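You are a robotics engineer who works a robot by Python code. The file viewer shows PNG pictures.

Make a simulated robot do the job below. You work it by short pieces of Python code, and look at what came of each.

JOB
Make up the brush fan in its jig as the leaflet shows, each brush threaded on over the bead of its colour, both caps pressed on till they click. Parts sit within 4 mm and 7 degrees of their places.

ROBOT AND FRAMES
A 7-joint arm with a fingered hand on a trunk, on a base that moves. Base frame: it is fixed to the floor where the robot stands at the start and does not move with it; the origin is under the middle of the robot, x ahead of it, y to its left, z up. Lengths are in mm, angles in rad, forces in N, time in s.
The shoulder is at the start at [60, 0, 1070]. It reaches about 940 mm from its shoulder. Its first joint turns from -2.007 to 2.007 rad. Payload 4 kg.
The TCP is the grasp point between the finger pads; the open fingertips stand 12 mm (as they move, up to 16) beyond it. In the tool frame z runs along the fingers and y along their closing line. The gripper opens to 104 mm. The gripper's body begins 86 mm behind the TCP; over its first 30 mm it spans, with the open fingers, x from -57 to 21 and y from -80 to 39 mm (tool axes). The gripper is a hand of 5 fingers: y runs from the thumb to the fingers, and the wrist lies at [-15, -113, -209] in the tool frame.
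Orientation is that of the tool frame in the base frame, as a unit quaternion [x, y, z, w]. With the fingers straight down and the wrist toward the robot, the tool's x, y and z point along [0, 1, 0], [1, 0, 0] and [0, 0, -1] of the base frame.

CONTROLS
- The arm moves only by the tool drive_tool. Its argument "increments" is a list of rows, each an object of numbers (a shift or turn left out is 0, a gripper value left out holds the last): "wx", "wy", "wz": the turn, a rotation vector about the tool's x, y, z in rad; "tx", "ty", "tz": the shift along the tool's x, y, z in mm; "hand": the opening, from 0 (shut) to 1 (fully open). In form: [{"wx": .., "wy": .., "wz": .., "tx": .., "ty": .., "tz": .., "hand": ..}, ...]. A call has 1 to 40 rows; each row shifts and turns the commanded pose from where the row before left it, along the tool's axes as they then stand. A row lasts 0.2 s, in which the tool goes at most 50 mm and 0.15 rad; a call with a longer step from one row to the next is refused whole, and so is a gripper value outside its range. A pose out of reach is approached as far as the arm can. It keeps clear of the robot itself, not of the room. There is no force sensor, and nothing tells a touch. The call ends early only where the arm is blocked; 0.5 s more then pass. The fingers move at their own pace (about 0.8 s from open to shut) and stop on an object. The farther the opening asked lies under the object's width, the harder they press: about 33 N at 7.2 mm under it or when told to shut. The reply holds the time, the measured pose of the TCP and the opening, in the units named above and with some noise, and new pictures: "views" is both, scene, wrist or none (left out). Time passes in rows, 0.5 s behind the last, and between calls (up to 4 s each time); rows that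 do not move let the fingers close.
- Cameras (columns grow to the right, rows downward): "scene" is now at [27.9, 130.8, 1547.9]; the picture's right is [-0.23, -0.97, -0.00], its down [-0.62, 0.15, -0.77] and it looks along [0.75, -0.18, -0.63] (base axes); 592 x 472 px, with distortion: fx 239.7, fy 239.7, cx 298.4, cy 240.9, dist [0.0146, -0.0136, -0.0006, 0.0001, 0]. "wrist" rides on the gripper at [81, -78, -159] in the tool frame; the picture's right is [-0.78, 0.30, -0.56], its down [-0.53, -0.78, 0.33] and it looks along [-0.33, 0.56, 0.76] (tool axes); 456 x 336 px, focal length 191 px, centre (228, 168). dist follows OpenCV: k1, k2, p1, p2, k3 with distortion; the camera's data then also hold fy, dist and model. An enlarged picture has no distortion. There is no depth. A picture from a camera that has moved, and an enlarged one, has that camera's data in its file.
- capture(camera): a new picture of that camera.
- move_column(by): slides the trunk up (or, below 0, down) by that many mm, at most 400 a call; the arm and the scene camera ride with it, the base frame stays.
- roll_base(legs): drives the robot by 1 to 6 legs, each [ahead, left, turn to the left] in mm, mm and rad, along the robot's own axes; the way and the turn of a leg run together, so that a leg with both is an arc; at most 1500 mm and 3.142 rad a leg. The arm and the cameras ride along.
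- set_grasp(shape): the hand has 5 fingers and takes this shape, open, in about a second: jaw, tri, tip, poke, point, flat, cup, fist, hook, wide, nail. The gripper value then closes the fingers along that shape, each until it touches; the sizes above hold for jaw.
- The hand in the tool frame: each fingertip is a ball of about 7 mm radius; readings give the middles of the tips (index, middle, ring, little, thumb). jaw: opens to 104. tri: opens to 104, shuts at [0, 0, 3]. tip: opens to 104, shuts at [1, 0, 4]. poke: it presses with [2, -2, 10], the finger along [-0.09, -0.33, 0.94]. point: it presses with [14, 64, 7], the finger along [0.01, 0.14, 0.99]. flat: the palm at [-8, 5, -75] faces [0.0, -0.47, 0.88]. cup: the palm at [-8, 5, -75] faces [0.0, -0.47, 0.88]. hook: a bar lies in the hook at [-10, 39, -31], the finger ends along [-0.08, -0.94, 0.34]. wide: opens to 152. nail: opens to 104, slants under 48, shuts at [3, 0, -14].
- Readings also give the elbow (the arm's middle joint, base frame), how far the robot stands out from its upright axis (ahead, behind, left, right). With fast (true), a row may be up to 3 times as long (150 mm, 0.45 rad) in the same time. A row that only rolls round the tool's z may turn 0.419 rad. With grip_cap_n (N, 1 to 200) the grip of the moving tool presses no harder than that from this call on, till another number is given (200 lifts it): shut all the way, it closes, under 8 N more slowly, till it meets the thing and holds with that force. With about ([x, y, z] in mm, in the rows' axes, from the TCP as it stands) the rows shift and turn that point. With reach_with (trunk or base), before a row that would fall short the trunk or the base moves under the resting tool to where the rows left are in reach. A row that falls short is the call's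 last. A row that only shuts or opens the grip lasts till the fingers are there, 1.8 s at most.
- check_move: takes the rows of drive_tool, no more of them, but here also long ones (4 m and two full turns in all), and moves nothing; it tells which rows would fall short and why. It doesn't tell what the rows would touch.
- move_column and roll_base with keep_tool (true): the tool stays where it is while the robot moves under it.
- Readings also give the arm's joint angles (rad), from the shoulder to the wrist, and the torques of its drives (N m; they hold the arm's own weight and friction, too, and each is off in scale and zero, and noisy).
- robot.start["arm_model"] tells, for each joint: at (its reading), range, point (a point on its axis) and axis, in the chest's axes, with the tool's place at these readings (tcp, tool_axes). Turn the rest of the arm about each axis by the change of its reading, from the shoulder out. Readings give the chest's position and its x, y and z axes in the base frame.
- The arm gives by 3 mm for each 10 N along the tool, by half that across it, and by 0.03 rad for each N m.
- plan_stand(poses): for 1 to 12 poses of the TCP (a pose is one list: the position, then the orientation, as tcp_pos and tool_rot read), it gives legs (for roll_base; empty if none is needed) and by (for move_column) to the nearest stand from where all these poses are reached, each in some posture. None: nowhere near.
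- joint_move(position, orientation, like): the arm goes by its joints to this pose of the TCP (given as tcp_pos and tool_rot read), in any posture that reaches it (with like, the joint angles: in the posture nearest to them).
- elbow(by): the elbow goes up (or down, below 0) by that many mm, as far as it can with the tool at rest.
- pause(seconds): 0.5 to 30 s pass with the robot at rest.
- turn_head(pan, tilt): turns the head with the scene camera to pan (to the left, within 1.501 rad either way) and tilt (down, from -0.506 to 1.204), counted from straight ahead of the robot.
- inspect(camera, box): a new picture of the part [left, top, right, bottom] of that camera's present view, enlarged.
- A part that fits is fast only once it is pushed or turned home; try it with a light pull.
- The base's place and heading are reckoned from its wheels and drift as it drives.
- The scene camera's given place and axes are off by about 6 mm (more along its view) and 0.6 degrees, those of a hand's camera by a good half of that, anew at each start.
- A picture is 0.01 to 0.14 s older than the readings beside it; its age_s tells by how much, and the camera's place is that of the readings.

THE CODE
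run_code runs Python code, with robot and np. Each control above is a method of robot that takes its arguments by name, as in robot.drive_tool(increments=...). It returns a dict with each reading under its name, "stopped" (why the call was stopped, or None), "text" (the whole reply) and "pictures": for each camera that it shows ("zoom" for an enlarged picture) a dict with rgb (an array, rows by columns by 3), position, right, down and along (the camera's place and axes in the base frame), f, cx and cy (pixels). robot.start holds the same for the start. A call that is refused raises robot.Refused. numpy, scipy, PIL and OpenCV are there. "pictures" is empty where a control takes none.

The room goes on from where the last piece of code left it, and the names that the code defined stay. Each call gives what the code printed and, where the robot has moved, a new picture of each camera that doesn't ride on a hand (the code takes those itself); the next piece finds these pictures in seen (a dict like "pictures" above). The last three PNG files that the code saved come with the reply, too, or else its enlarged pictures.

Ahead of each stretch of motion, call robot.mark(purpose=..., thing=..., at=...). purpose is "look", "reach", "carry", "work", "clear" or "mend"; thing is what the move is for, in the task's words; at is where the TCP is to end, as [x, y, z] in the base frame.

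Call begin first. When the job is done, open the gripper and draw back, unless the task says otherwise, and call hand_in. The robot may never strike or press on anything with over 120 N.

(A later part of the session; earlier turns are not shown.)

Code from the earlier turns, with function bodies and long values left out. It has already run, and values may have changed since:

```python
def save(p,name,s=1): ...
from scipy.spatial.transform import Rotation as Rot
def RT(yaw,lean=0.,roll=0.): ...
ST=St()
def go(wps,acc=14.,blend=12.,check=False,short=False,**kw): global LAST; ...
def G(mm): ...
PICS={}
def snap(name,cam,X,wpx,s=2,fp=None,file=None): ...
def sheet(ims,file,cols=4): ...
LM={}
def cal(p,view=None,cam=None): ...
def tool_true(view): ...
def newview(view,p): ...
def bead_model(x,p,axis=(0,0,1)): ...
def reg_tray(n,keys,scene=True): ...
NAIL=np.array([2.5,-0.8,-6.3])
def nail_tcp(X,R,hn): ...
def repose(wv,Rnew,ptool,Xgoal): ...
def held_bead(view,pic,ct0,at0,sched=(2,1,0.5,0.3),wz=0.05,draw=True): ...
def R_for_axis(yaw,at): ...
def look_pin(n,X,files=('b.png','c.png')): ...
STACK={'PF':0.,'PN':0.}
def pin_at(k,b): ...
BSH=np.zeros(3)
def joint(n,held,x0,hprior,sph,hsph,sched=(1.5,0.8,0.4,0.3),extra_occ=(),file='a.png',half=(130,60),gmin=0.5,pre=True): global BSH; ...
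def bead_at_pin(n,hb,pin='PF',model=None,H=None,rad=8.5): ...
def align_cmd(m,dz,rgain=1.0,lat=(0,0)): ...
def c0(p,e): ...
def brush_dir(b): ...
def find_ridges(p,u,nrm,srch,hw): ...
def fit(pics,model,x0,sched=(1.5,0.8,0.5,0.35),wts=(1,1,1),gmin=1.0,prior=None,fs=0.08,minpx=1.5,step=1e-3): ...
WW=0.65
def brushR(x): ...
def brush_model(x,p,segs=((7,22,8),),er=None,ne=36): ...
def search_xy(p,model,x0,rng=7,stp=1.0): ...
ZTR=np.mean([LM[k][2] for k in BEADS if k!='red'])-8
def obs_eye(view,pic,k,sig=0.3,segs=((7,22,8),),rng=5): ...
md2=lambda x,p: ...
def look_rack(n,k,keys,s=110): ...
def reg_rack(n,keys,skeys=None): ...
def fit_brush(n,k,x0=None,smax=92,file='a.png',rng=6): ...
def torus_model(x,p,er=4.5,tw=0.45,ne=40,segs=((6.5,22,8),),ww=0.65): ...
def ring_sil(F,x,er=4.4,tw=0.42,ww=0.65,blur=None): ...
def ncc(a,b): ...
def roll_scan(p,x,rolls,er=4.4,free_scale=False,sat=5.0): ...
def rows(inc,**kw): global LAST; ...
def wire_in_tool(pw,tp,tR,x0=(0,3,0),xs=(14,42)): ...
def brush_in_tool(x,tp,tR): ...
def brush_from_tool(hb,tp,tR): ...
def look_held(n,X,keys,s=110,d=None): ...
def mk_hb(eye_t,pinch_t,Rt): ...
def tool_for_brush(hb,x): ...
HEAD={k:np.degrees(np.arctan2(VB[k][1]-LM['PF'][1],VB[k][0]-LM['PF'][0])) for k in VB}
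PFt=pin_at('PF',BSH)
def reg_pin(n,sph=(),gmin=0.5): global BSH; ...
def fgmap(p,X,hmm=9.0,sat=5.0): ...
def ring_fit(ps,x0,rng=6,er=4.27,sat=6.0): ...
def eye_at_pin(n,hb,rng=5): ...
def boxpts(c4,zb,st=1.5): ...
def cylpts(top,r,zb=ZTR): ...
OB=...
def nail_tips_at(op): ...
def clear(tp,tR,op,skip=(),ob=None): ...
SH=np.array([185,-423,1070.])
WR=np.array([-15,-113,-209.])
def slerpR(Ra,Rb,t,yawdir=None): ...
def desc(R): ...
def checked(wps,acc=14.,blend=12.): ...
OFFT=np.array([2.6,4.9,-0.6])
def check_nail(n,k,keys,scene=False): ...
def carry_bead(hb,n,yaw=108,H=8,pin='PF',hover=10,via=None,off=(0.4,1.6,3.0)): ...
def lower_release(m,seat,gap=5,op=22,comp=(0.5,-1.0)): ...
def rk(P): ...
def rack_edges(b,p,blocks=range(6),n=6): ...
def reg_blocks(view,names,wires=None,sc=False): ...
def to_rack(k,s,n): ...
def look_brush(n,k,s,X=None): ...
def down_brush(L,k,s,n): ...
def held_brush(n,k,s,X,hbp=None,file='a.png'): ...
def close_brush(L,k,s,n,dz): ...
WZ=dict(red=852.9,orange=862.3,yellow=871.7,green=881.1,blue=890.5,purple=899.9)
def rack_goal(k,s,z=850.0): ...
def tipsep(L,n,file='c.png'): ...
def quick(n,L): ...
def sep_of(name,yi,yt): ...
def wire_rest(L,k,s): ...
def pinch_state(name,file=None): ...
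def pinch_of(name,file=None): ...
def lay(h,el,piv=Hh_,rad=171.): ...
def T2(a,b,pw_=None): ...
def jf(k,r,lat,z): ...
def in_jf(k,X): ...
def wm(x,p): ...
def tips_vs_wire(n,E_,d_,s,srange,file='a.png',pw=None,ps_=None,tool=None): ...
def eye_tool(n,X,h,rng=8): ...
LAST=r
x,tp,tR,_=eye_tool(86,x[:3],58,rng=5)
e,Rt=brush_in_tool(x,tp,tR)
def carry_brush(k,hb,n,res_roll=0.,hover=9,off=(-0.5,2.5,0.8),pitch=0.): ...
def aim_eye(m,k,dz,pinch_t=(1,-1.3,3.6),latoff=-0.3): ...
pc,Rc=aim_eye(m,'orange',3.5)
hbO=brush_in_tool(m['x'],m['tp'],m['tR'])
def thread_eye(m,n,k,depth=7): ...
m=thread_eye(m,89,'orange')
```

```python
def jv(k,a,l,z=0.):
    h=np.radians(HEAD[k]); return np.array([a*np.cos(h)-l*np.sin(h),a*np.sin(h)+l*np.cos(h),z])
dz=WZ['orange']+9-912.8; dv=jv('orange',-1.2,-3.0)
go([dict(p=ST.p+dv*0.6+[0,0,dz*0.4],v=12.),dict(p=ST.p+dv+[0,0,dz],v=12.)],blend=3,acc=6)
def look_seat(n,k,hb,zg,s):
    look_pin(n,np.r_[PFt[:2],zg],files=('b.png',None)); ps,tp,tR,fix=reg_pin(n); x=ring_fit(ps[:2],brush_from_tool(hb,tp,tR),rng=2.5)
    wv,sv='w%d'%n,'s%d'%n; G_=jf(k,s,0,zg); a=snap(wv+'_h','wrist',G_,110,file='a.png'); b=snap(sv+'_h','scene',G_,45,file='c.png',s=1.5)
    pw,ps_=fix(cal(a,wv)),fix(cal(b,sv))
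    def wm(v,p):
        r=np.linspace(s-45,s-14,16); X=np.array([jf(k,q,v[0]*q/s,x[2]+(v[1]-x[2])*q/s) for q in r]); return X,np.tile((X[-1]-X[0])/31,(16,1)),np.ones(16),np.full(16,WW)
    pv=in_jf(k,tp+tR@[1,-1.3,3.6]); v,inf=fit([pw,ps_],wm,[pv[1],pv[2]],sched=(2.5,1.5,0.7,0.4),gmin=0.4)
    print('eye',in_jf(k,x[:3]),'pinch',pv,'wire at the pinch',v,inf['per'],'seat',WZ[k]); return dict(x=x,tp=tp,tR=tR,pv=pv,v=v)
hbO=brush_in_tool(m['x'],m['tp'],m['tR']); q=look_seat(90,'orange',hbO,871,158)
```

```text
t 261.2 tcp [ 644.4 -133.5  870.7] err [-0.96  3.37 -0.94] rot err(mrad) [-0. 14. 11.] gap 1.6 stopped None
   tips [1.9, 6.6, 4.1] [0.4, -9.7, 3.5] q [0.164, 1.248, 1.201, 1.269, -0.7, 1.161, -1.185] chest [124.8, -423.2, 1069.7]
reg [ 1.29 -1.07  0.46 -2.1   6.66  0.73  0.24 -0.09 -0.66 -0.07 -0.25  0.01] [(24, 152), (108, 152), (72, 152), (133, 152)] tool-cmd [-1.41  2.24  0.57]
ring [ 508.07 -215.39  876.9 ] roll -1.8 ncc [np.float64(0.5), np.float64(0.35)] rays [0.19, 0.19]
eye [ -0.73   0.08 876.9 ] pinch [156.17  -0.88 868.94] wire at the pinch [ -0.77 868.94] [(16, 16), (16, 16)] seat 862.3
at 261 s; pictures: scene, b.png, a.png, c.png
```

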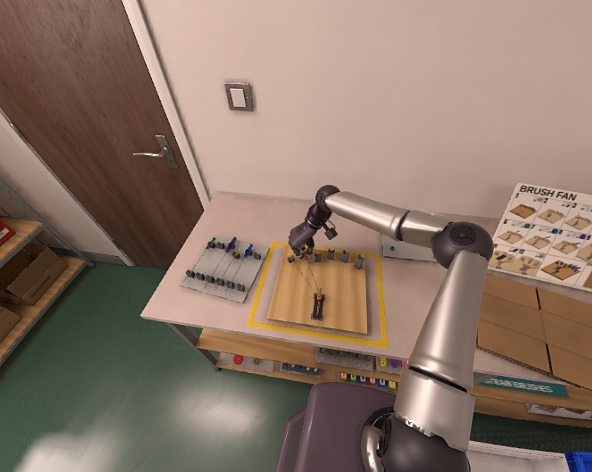

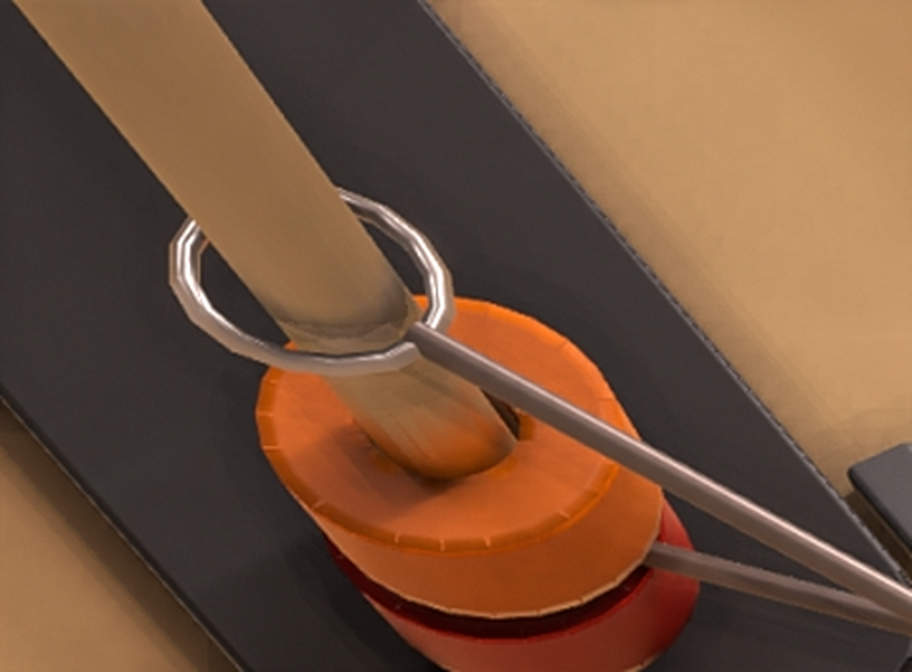

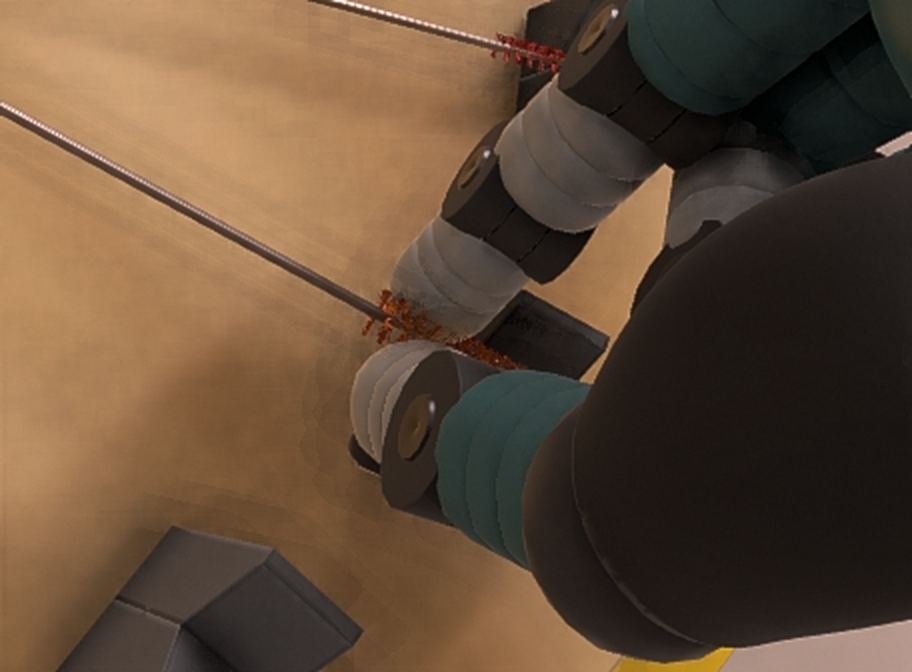

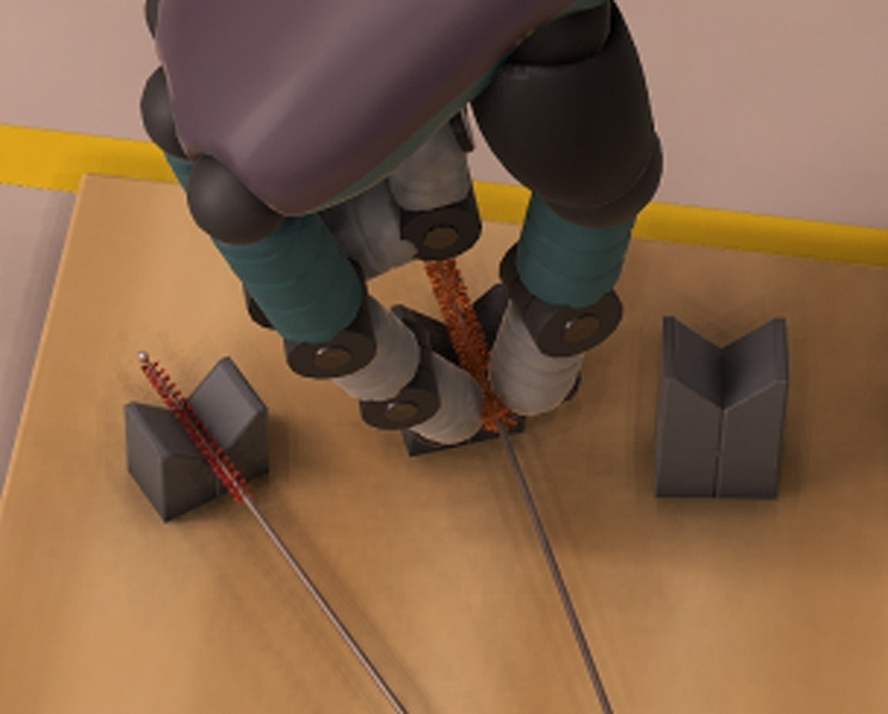

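```python
go(dict(p=ST.p+jv('orange',0.9,0.4,-5.0),v=3.))
robot.mark(purpose='clear',thing='orange brush',at=[640,-140,935])
rows([dict(hand=G(7)),dict(hand=G(13))])
q=look_seat(91,'orange',hbO,863,158)
```

```text
t 261.9 tcp [ 644.2 -134.2  868.1] err [-1.73  1.87  1.46] rot err(mrad) [ 2. 12. 11.] gap 1.6 stopped None
   tips [1.9, 6.6, 4.1] [0.4, -9.7, 3.5] q [0.162, 1.255, 1.196, 1.269, -0.702, 1.154, -1.189] chest [124.8, -423.2, 1069.7]
t 263.6 tcp [ 644.3 -134.3  868. ] err [-1.63  1.77  1.36] rot err(mrad) [ 2. 12. 11.] gap 12.0 stopped None
   tips [1.0, 13.8, 4.1] [-0.8, -13.4, 2.2] q [0.162, 1.255, 1.196, 1.267, -0.702, 1.154, -1.189] chest [124.8, -423.2, 1069.7]
[[1.0, 13.8, 4.1], [-7.8, -3.8, -50.1], [-24.5, -5.9, -55.6], [-36.1, -8.6, -62.2], [-0.8, -13.4, 2.2]]
reg [ 1.27 -0.38  1.18 -1.02  6.48 -0.15  0.22 -0.09 -0.52 -0.11 -0.28  0.01] [(18, 152), (115, 152), (72, 152), (134, 152)] tool-cmd [-1.62  1.63  0.9 ]
ring [ 508.6  -215.46  861.94] roll -22.9 ncc [np.float64(0.39), np.float64(0.31)] rays [0.21, 0.21]
eye [ -0.25  -0.24 861.94] pinch [156.63  -0.89 864.27] wire at the pinch [ -0.12 862.68] [(15, 16), (15, 16)] seat 862.3
at 264 s; pictures: scene, b.png, a.png, c.png
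```

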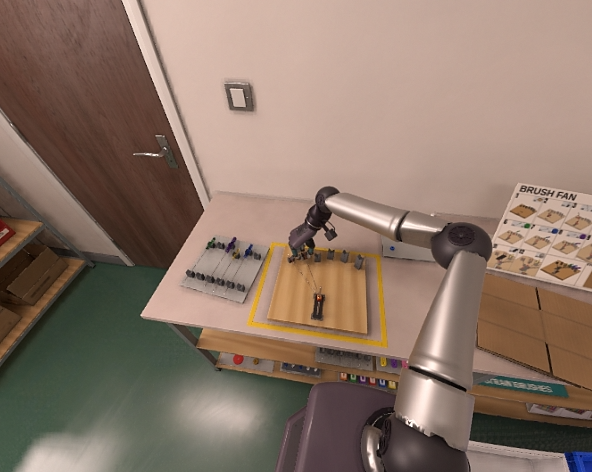

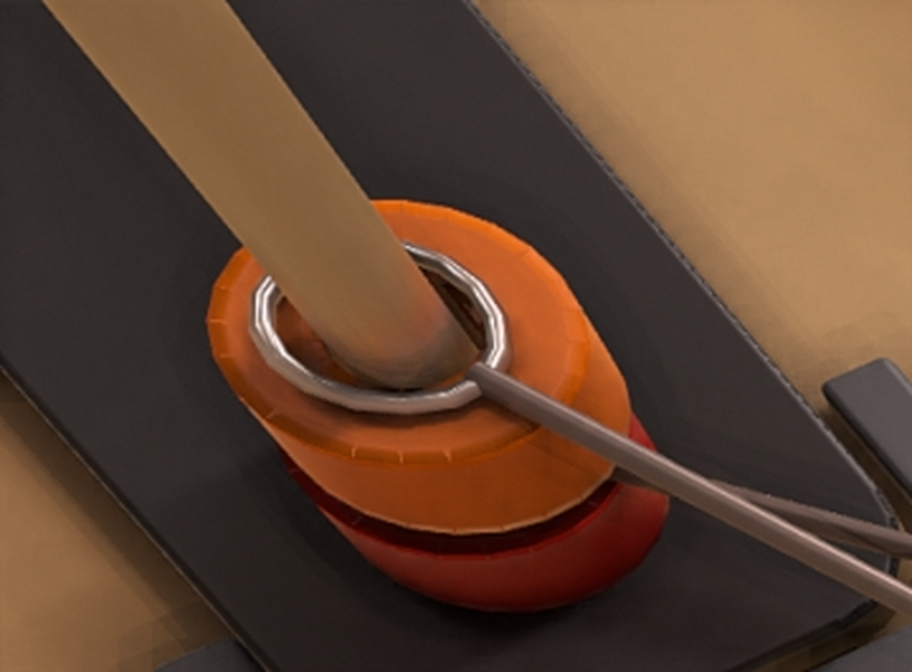

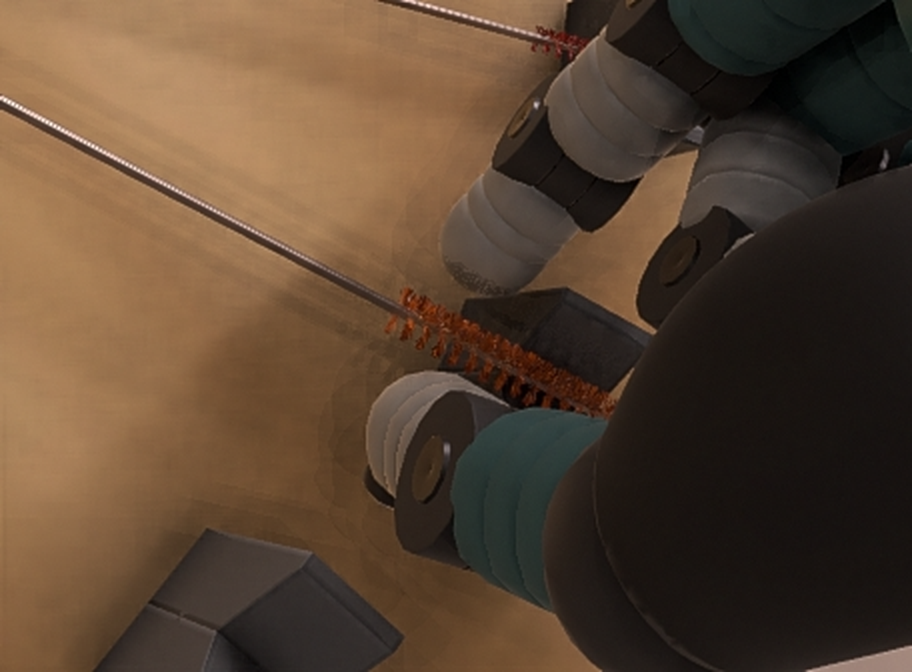

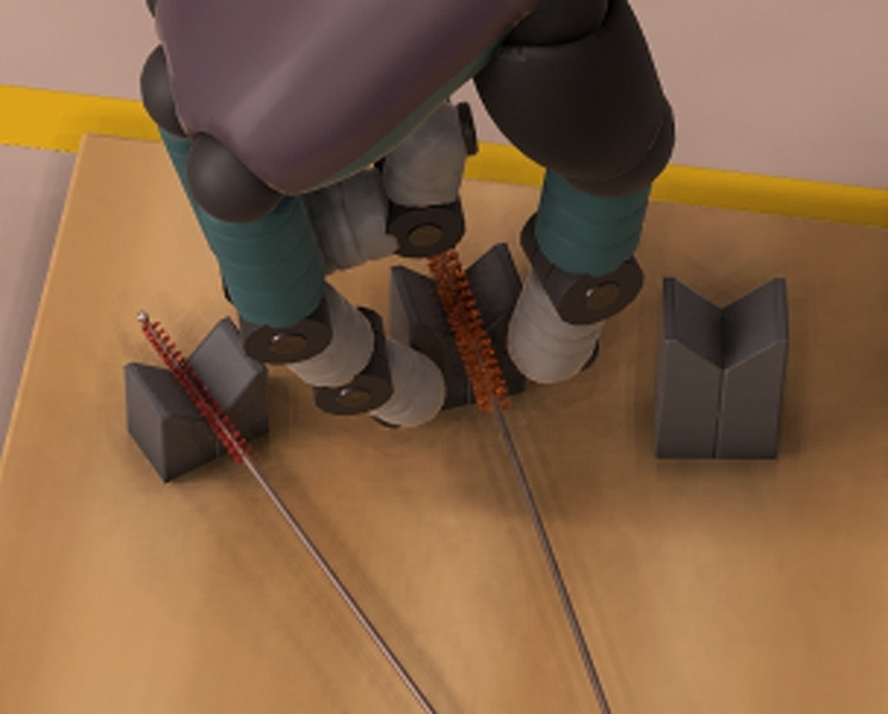

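```python
STACK['PF']=18.8
def nail_tips_at(op): return (np.array([3.0,7.3+op/2,-13.5]),np.array([2.0,-7.6-op/2,-14.6]))
gone=[]
for k in ['yellow','green','blue','purple','black']:
    gone.append(k); out=[]
    for yaw in range(-60,121,15):
        R=RT(yaw,10,4); t=nail_tcp(LM[k],R,3); c=clear(t,R,20,gone); out.append((yaw,c[0],float(c[1]),round(np.linalg.norm(t+R@WR-SH))))
    print(k,out)
```

```text
yellow [(-60, 'plate', 13.7, 696), (-45, 'plate', 13.7, 681), (-30, 'plate', 17.7, 675), (-15, 'cap1', 18.5, 678), (0, 'plate', 13.8, 689), (15, 'plate', 6.2, 707), (30, 'plate', 1.9, 731), (45, 'plate', 1.0, 759), (60, 'plate', 4.3, 788), (75, 'plate', 11.8, 816), (90, 'plate', 20.9, 842), (105, 'plate', 27.2, 864), (120, 'plate', 31.4, 882)]
green [(-60, 'plate', 20.0, 589), (-45, 'plate', 11.3, 576), (-30, 'plate', 7.2, 571), (-15, 'plate', 6.8, 575), (0, 'plate', 6.6, 588), (15, 'cap1', 5.0, 608), (30, 'cap1', -3.9, 633), (45, 'cap1', -8.7, 661), (60, 'cap1', -4.4, 690), (75, 'cap1', 4.1, 718), (90, 'cap1', 6.0, 743), (105, 'cap1', 7.0, 764), (120, 'cap1', 9.1, 780)]
blue [(-60, 'cap2', 86.2, 517), (-45, 'plate', 78.0, 503), (-30, 'plate', 69.4, 499), (-15, 'cap1', 58.5, 504), (0, 'cap1', 47.7, 517), (15, 'cap1', 41.2, 538), (30, 'cap1', 40.9, 564), (45, 'cap1', 47.0, 592), (60, 'cap1', 50.8, 621), (75, 'cap1', 42.7, 649), (90, 'cap1', 40.7, 674), (105, 'cap1', 44.8, 694), (120, 'cap1', 47.3, 709)]
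purple [(-60, 'cap2', 42.2, 528), (-45, 'cap2', 33.1, 523), (-30, 'cap2', 23.9, 527), (-15, 'cap2', 14.3, 540), (0, 'cap2', 4.6, 560), (15, 'cap2', 2.6, 585), (30, 'cap2', 6.4, 614), (45, 'cap2', 13.8, 643), (60, 'cap2', 10.3, 671), (75, 'cap2', 8.3, 696), (90, 'cap2', 9.4, 717), (105, 'cap2', 13.2, 732), (120, 'cap2', 17.8, 742)]
black [(-60, 'rails3', -3.7, 623), (-45, 'rails3', -0.1, 615), (-30, 'tube', 1.6, 616), (-15, 'tube', -2.2, 626), (0, 'rails3', 3.8, 643), (15, 'rails3', 0.3, 666), (30, 'rail2', -4.5, 694), (45, 'rail2', -4.5, 723), (60, 'rails3', -2.3, 751), (75, 'rails3', -2.3, 778), (90, 'rails3', -2.4, 801), (105, 'rails3', -2.4, 819), (120, 'rails3', -1.3, 831)]
at 264 s; pictures: none, as the robot has not moved
```

```python
def to_bead(k,yaw,n,keys,back=0.,lean=10,roll=4,off=None):
    global LAST
    Ro=RT(yaw,lean,roll); g=nail_tcp(LM[k],Ro,3); off=OFFT if off is None else np.array(off); R0=ST.R.copy(); p0=ST.p.copy(); hov=g-off+[-back,0,45]
    up=p0-R0[:,2]*28; f=lambda t:(p0*(1-t)+hov*t)[:2]
    wps=[dict(p=up,v=18.),dict(p=np.r_[f(0.08),max(945,p0[2]+55)],R=slerpR(R0,Ro,0.08)),dict(p=np.r_[f(0.5),962],R=slerpR(R0,Ro,0.55)),dict(p=np.r_[f(0.92),922],R=slerpR(R0,Ro,0.95)),dict(p=hov,R=Ro,v=30.)]
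    if not checked(wps+[dict(p=g-off)],blend=8): return
    robot.mark(purpose='reach',thing=k+' bead',at=[round(float(v),1) for v in g])
    go(wps,blend=8); r=robot.set_grasp(shape='nail'); LAST=r; ST.hand=1.0
    reg_tray(n,keys,scene=False); tp,tR=tool_true('w%d'%n); print('tool-cmd',tp-ST.p,np.degrees(Rot.from_matrix(tR@ST.R.T).as_rotvec()))
    save(PICS['w%d_full'%n],'a.png',2); snap('s%d_j'%n,'scene',[590,-170,860],110,file='b.png',s=1.5); return True
to_bead('yellow',-15,92,['yellow','green','black','blue'],back=15)
```

```text
25 rows: every row is in reach
t 268.8 tcp [ 954.5 -394.9  867.8] err [ 2.05  5.72 -3.41] rot err(mrad) [ 8. 13. 10.] gap 12.0 stopped None
   tips [1.0, 13.8, 4.1] [-0.8, -13.4, 2.2] q [0.175, 1.265, 0.531, 0.663, -0.648, 0.717, 0.541] chest [125.6, -422.4, 1069.7]
wrist offsets [[-0.52, -0.87, 0.17], [-0.59, -1.03, 0.12]]
reg w92 [ 0.55  0.79 -0.3   0.36 -0.56 -0.79] rms 0.03 2
tool-cmd [ 1.31  5.33 -3.57] [0.07 0.71 0.47]
at 270 s; pictures: scene, a.png, b.png
```

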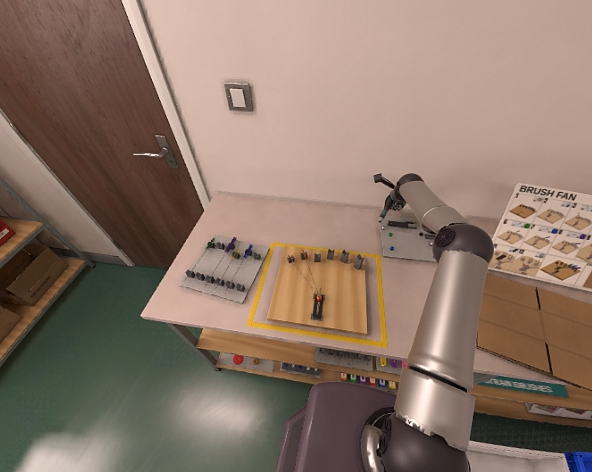

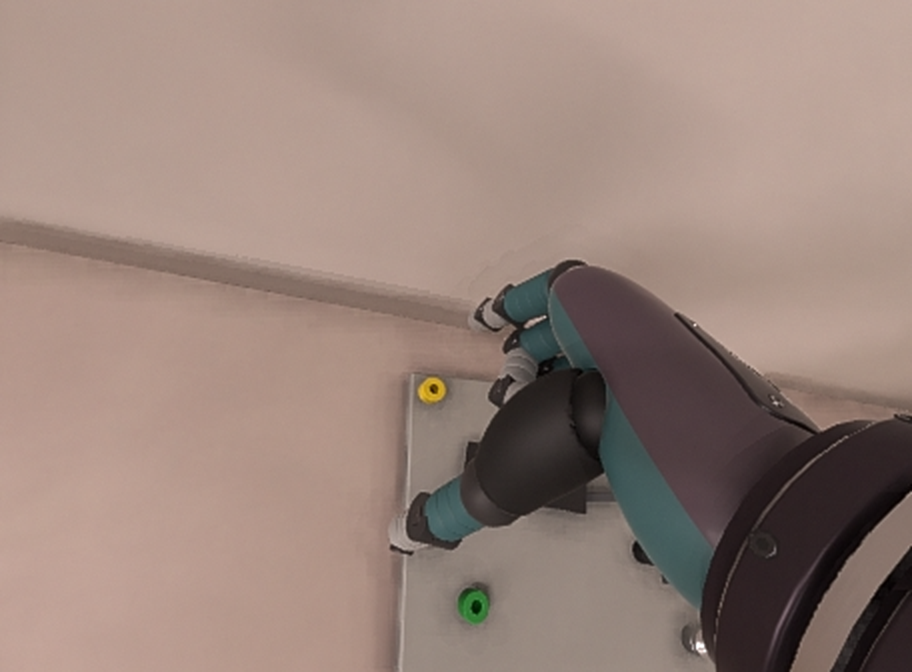

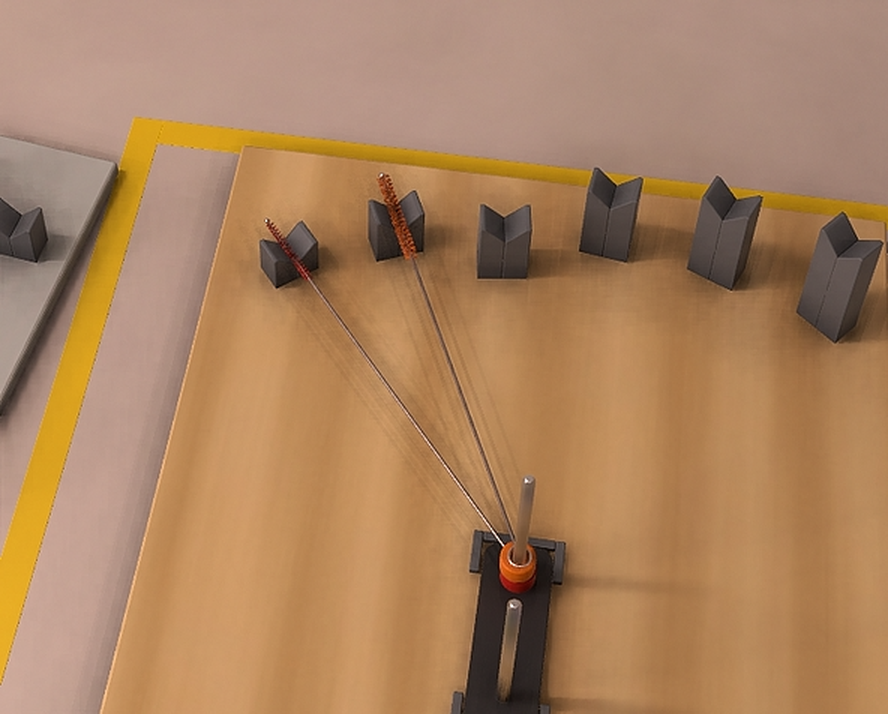

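```python
BMID=np.array([2.0,-0.6,-6.9])
def down_bead(k,n0,n,keys,extra=0.6):
    pc=repose('w%d'%n0,ST.R,BMID,LM[k]-[0,0,4-extra])
    go([dict(p=pc+[0,0,28],hand=G(22),v=12.),dict(p=pc+[0,0,8],hand=G(20),v=12.),dict(p=pc,v=5.)],blend=2)
    return see_bead(k,n,keys)
def see_bead(k,n,keys):
    reg_tray(n,keys,scene=False); v='w%d'%n; tp,tR=tool_true(v); snap(v+'_g','wrist',LM[k],90,file='b.png')
    mid=tR.T@(LM[k]-[0,0,4]-tp); print('tool-cmd',tp-ST.p,'bead mid in tool',mid,'to go (tool)',mid-BMID,'nail height',round((tp+tR@NAIL)[2]-ZTR,1),LAST['fingertips'][0],LAST['fingertips'][4]); return mid-BMID
dv=down_bead('yellow',92,93,['yellow','green','blue'])
```

```text
t 274.7 tcp [ 969.1 -395.   827.3] err [ 0.52  5.4  -3.01] rot err(mrad) [ 8. 13. 10.] gap 21.2 stopped None
   tips [3.0, 16.8, -14.0] [2.4, -18.4, -15.1] q [0.136, 1.396, 0.531, 0.506, -0.635, 0.724, 0.489] chest [125.7, -422.3, 1069.7]
wrist offsets [[0.42, -0.17, 0.3]]
reg w93 [-0.44  0.2  -0.22  0.01 -0.03 -0.06] rms 0.01 1
tool-cmd [ 0.09  5.07 -2.95] bead mid in tool [ 2.35  0.63 -5.7 ] to go (tool) [0.35 1.23 1.2 ] nail height 4.8 [3.0, 16.8, -14.0] [2.4, -18.4, -15.1]
at 275 s; pictures: scene, b.png
```

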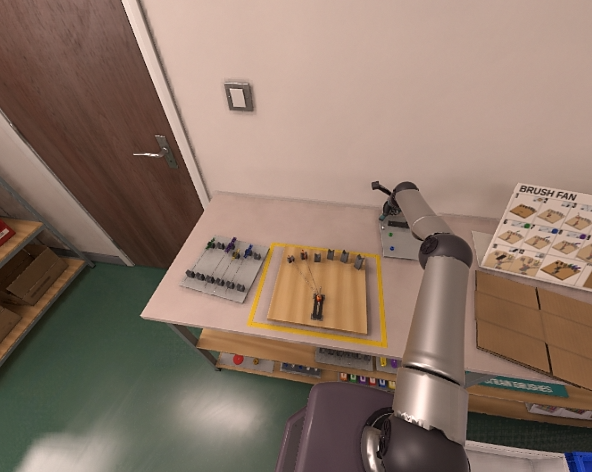

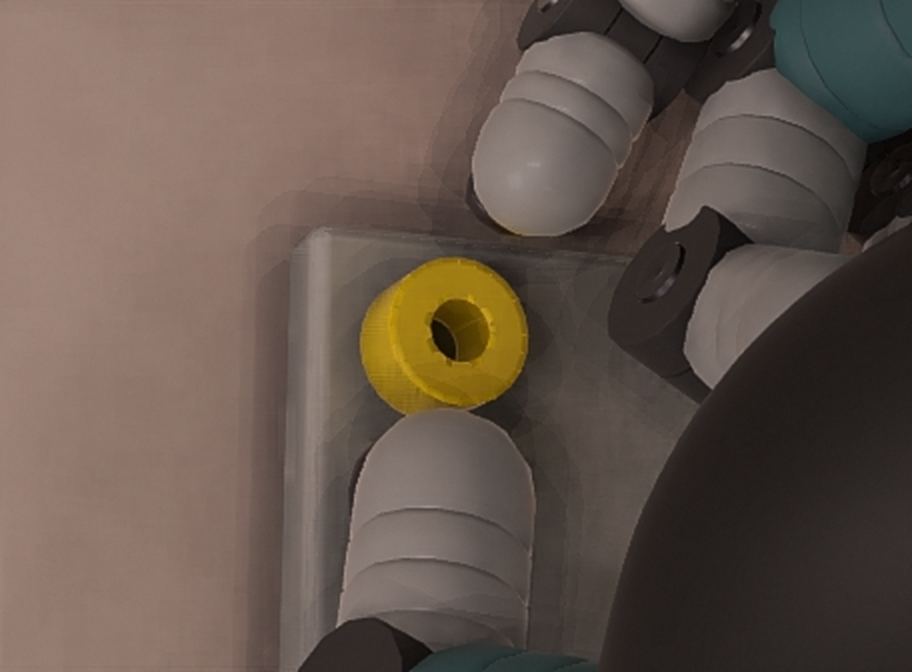

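```python
def bead_free(v,k):
    tp_,tR_=tool_true(v); q=cal(PICS[v+'_g'],v); x,inf=fit([q],bead_model,LM[k],sched=(2,1,0.5),prior=lambda x:(x[2]-837.3)*0.5)
    x,inf=fit([q],bead_model,x,sched=(0.4,0.3),prior=lambda x:(x[2]-837.3)*0.005); print(v,k,'z',round(x[2],2),inf['inl'],'mid in tool',tR_.T@(x-[0,0,4]-tp_)); return tR_.T@(x-[0,0,4]-tp_)
for v,k in (('w35','red'),('w57','orange'),('w93','yellow')): bead_free(v,k)
```

```text
w35 red z 837.13 79 mid in tool [ 1.15  0.53 -7.11]
w57 orange z 838.0 75 mid in tool [ 3.44 -1.08 -6.92]
w93 yellow z 838.99 77 mid in tool [ 3.12 -0.18 -7.21]
at 275 s; pictures: none, as the robot has not moved
```

```python
def take_bead(k,n,dv):
    rows([dict(tx=float(dv[0]),ty=float(dv[1]),tz=float(dv[2])),dict(hand=0.0)],grip_cap_n=5)
    robot.mark(purpose='carry',thing=k+' bead',at=[512,-213,round(844.2+STACK['PF']+4,1)])
    go(dict(p=ST.p+[0,0,10],v=6.)); v='w%d'%n
    p=snap(v+'_g','wrist',LM[k]+[0,0,10],60,file='b.png'); newview(v,p)
    ct,at,im=held_bead(v,p,np.array([4.5,-2.2,-10]),ST.R.T@[0,0,1.]); sheet([im],'a.png',1)
    o=np.array([81,-78,-159.]); d=ct-o; c2=o+d*(-9.1-o[2])/d[2]; a0=at+[0.02,0.05,0]; a0/=np.linalg.norm(a0); print('guess',c2,a0); return (c2,a0)
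hby=take_bead('yellow',94,[0.7,0.7,0.8])
```

```text
t 276.4 tcp [ 968.7 -394.2  825.8] err [-0.72  5.56 -3.8 ] rot err(mrad) [ 8. 13. 10.] gap 7.3 stopped None
   tips [4.2, 10.7, -12.5] [2.9, -13.3, -14.7] q [0.133, 1.4, 0.531, 0.497, -0.635, 0.728, 0.487] chest [125.6, -422.4, 1069.7]
[[4.2, 10.7, -12.5], [-8.1, -3.8, -53.4], [-24.9, -6.0, -60.9], [-36.0, -8.9, -66.9], [2.9, -13.3, -14.7]]
t 277.3 tcp [ 968.6 -393.7  834.8] err [-0.82  6.06 -4.8 ] rot err(mrad) [ 8. 13. 10.] gap 7.3 stopped None
   tips [3.0, 9.5, -12.9] [3.5, -14.0, -14.6] q [0.134, 1.382, 0.531, 0.506, -0.632, 0.738, 0.489] chest [125.6, -422.3, 1069.7]
w94 top (tool) [  3.37  -2.21 -11.27] axis (tool) [ 0.19 -0.12 -0.97] tilt deg (world) [-1.95  1.81] 59 64 tips [  3.43  10.   -14.  ] [  2.53 -12.76 -14.6 ]
guess [ 2.23 -1.1  -9.1 ] [ 0.21 -0.07 -0.97]
at 277 s; pictures: scene, b.png, a.png
```

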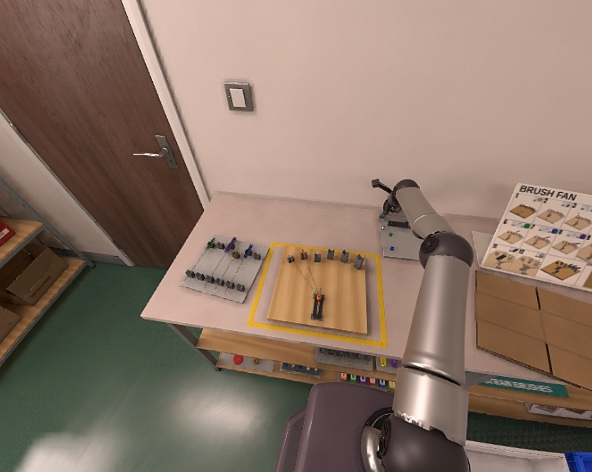

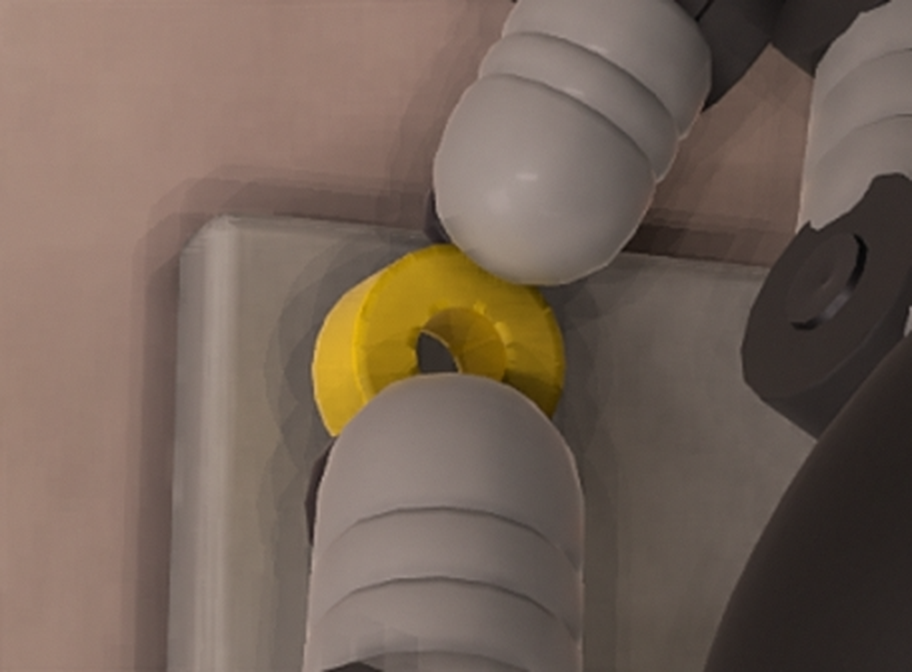

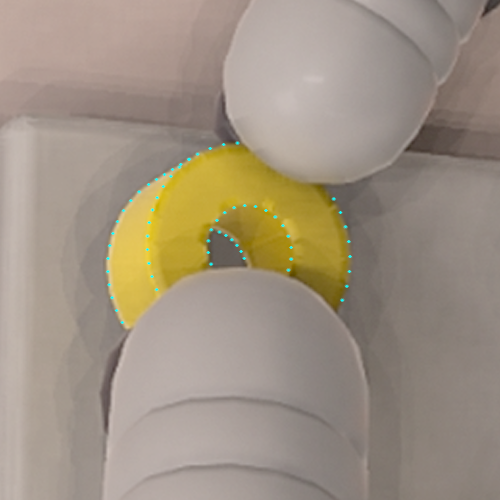

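```python
del OB['yellow']
hby=(np.array([2.7,-1.6,-9.4]),hby[1])
if carry_bead(hby,95,hover=8,off=(1.0,2.6,1.2)): m=bead_at_pin(95,hby)
```

```text
21 rows: every row is in reach
t 281.9 tcp [ 507.4 -213.8  926.9] err [-0.6   2.88  1.12] rot err(mrad) [ 1.  8. 10.] gap 8.0 stopped None
   tips [3.6, 9.6, -13.3] [3.5, -14.0, -14.6] q [0.586, 1.117, 1.393, 1.791, -0.539, 1.087, -0.922] chest [124.3, -423.9, 1069.1]
reg [-0.25  0.61  1.12  4.   -0.09 -0.11  0.37 -0.07 -0.48  0.11 -0.24 -0.06] [(25, 152), (54, 152), (85, 152), (120, 152)] held [(50, 142), (68, 142)] of [63, 72] med 0.073 tool-cmd [-0.88  1.65  0.01]
bottom - pin tip [-2.67 -0.69  8.69] tilt [ 2.02 -7.51] in tool [  3.64  -2.37 -10.88] [ 0.22 -0.2  -0.95]
at 282 s; pictures: scene, b.png, c.png, a.png
```

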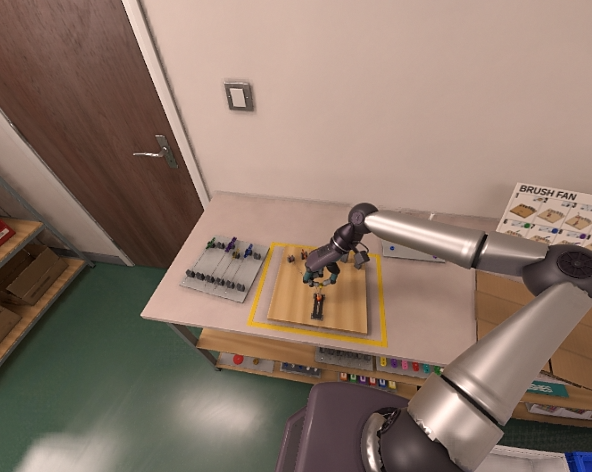

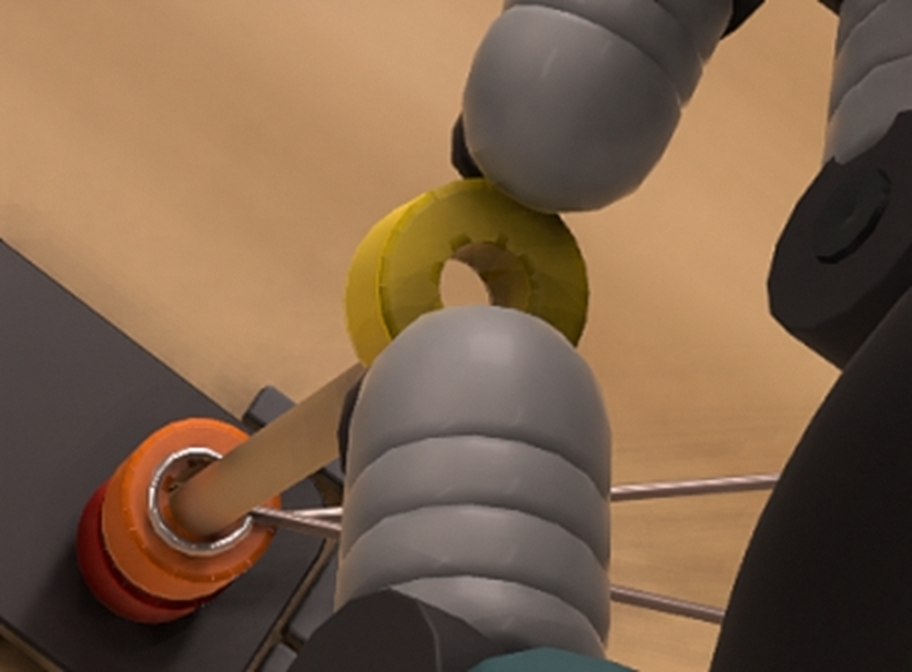

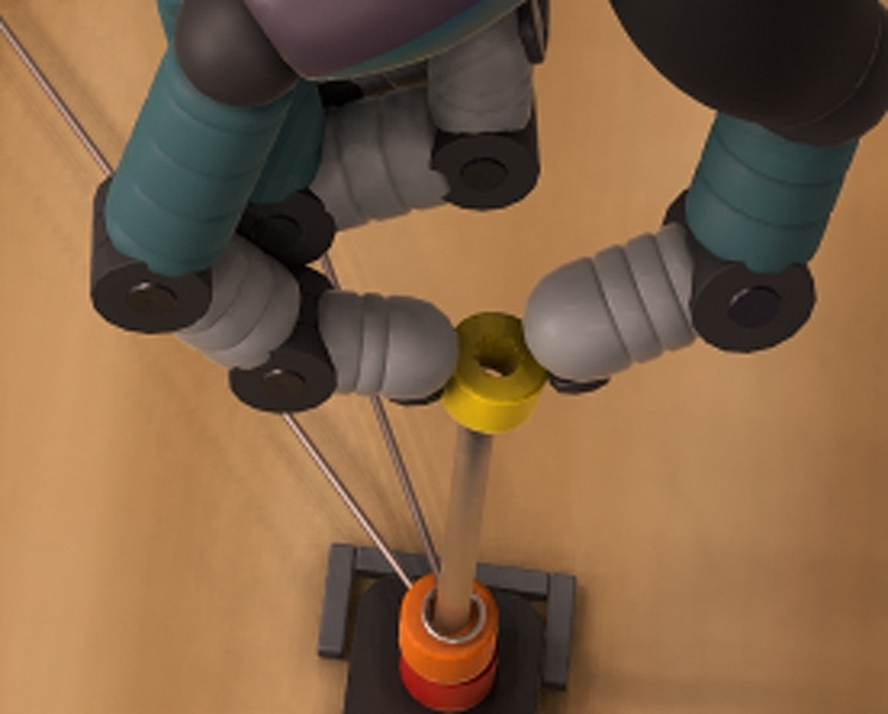

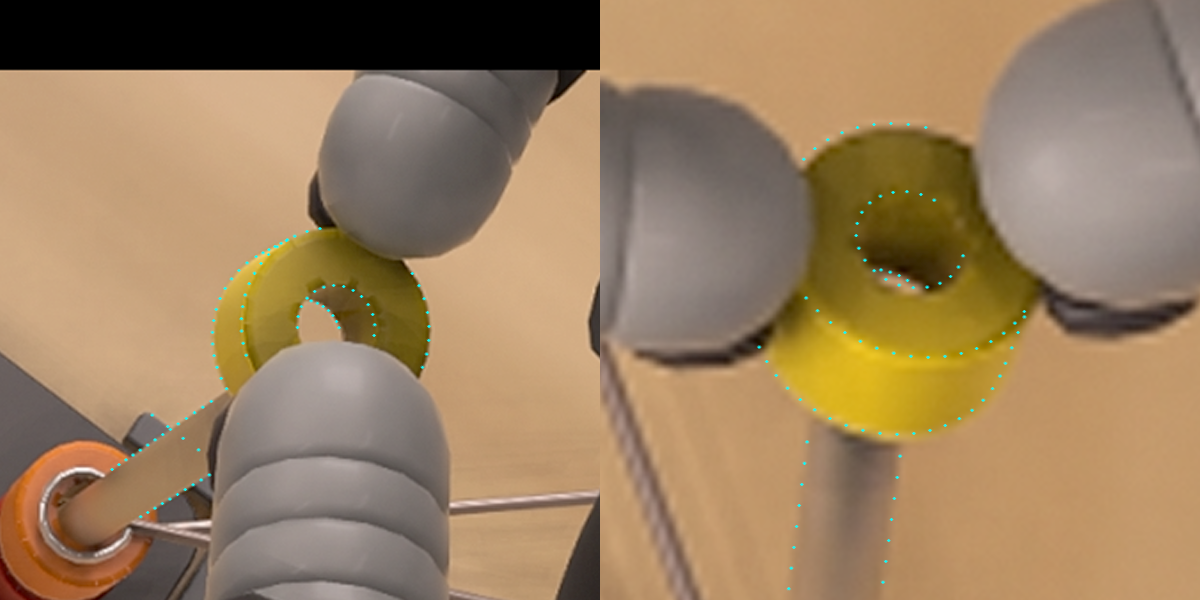

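```python
pc,Rc=align_cmd(m,2.8,rgain=0.85); go(dict(p=pc,R=Rc,v=10.))
look_pin(96,m['pin']+[0,0,5]); m=bead_at_pin(96,m['hb'])
```

```text
t 283.4 tcp [ 511.  -215.8  921.5] err [0.22 0.6  1.65] rot err(mrad) [6. 8. 9.] gap 8.0 stopped None
   tips [3.6, 9.6, -13.3] [3.5, -14.0, -14.6] q [0.518, 1.061, 1.344, 1.773, -0.572, 1.105, -0.866] chest [124.2, -423.8, 1069.1]
reg [-0.28 -0.46  1.34  4.77  1.5   0.04  0.43 -0.05 -0.45  0.11 -0.26 -0.06] [(22, 152), (53, 152), (89, 152), (120, 152)] held [(50, 142), (71, 142)] of [63, 75] med 0.062 tool-cmd [0.07 0.6  0.34]
bottom - pin tip [ 1.01 -1.06  2.72] tilt [-0.7  -1.73] in tool [  3.61  -2.32 -10.48] [ 0.24 -0.2  -0.95]
at 283 s; pictures: scene, b.png, c.png, a.png
```

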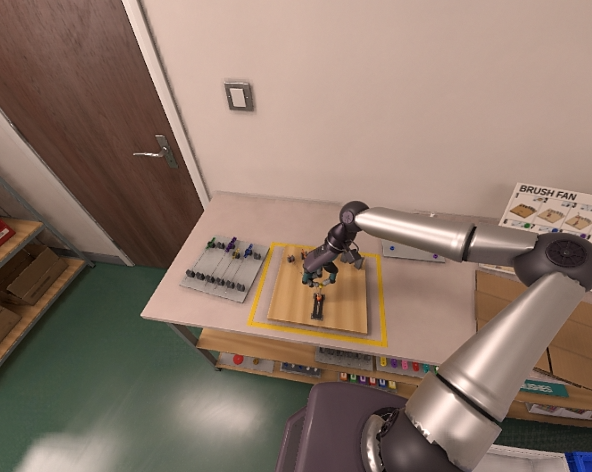

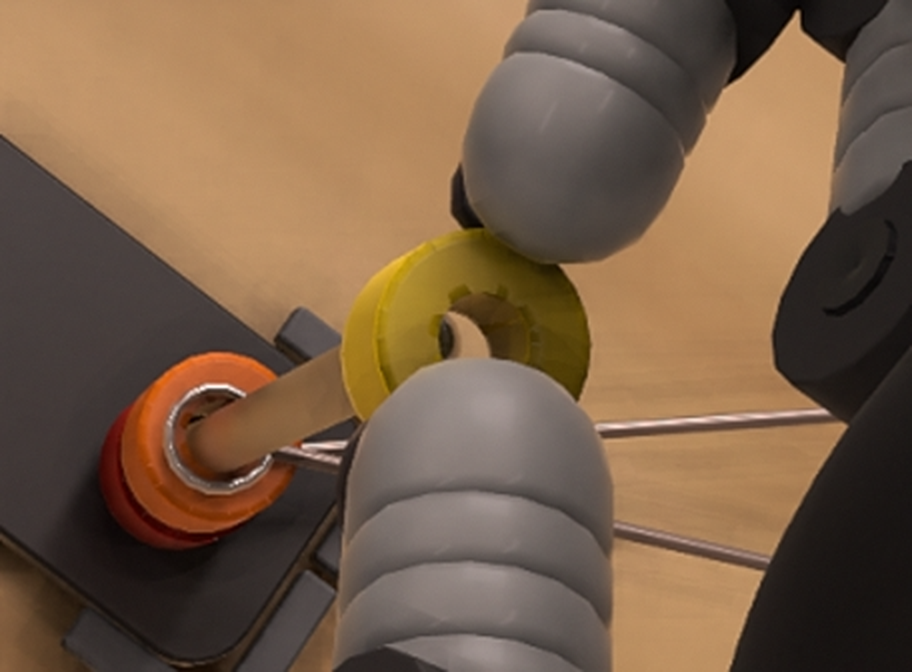

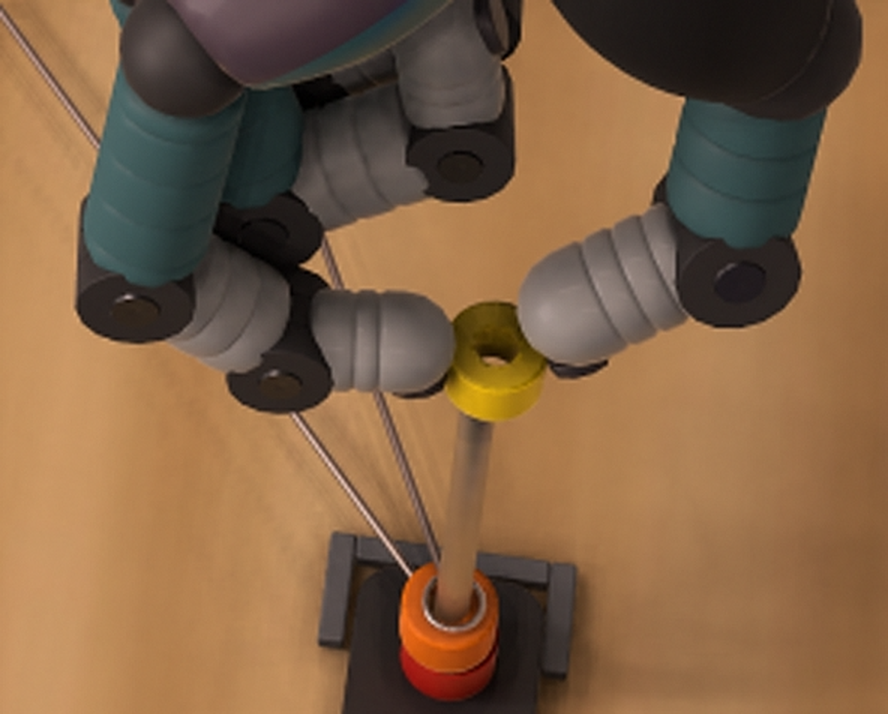

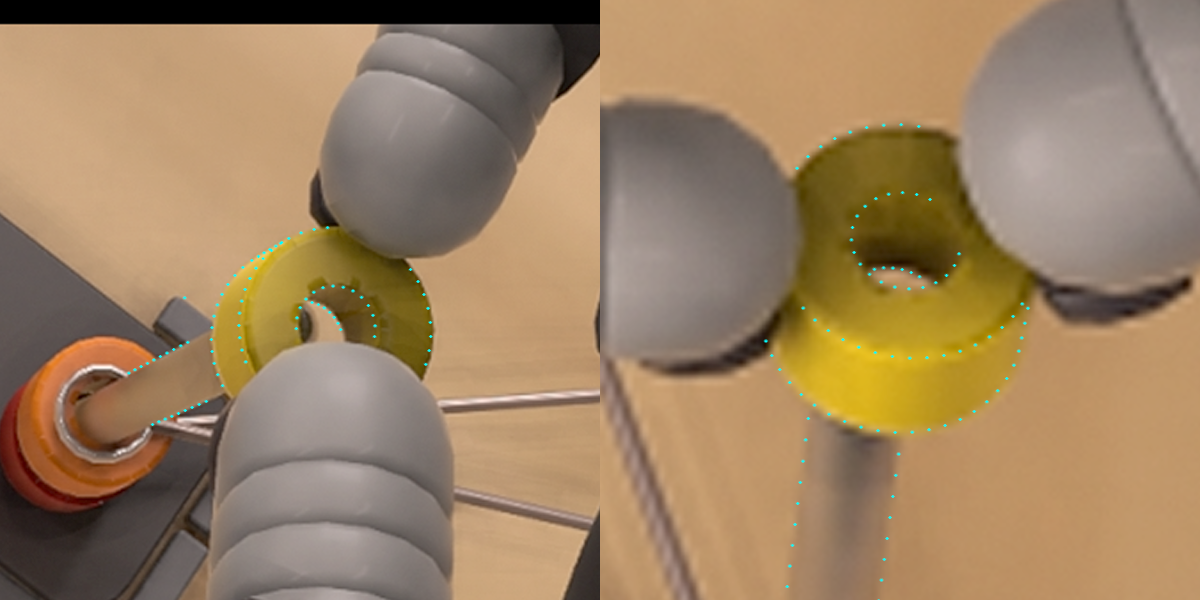

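```python
def thread_bead(m,n,gain=0.85,depth=8):
    d=m['pin']-m['bot']
    go([dict(p=ST.p+[d[0]*gain,d[1]*gain,d[2]+1.5],v=3.),dict(p=ST.p+[d[0]*gain,d[1]*gain,d[2]-depth],v=3.)],blend=0.4)
    look_pin(n,m['pin']+[0,0,-2]); return bead_at_pin(n,m['hb'])
m=thread_bead(m,97)
```

```text
t 284.5 tcp [ 508.7 -212.9  910.9] err [-1.22  2.6   1.77] rot err(mrad) [4. 8. 7.] gap 8.0 stopped None
   tips [3.6, 9.6, -13.3] [3.5, -14.0, -14.6] q [0.506, 1.072, 1.325, 1.778, -0.585, 1.082, -0.862] chest [124.3, -423.8, 1069.1]
reg [-0.02 -0.7   1.62  4.04  1.12  1.65  0.44 -0.03 -0.4  -0.06 -0.08 -0.03] [(11, 152), (52, 152), (85, 152), (107, 152)] held [(58, 142), (69, 142)] of [63, 72] med 0.032 tool-cmd [-0.55  1.82  0.55]
bottom - pin tip [-0.37  0.65 -6.95] tilt [-0.32 -0.5 ] in tool [  3.81  -2.51 -11.27] [ 0.23 -0.19 -0.96]
at 285 s; pictures: scene, b.png, c.png, a.png
```

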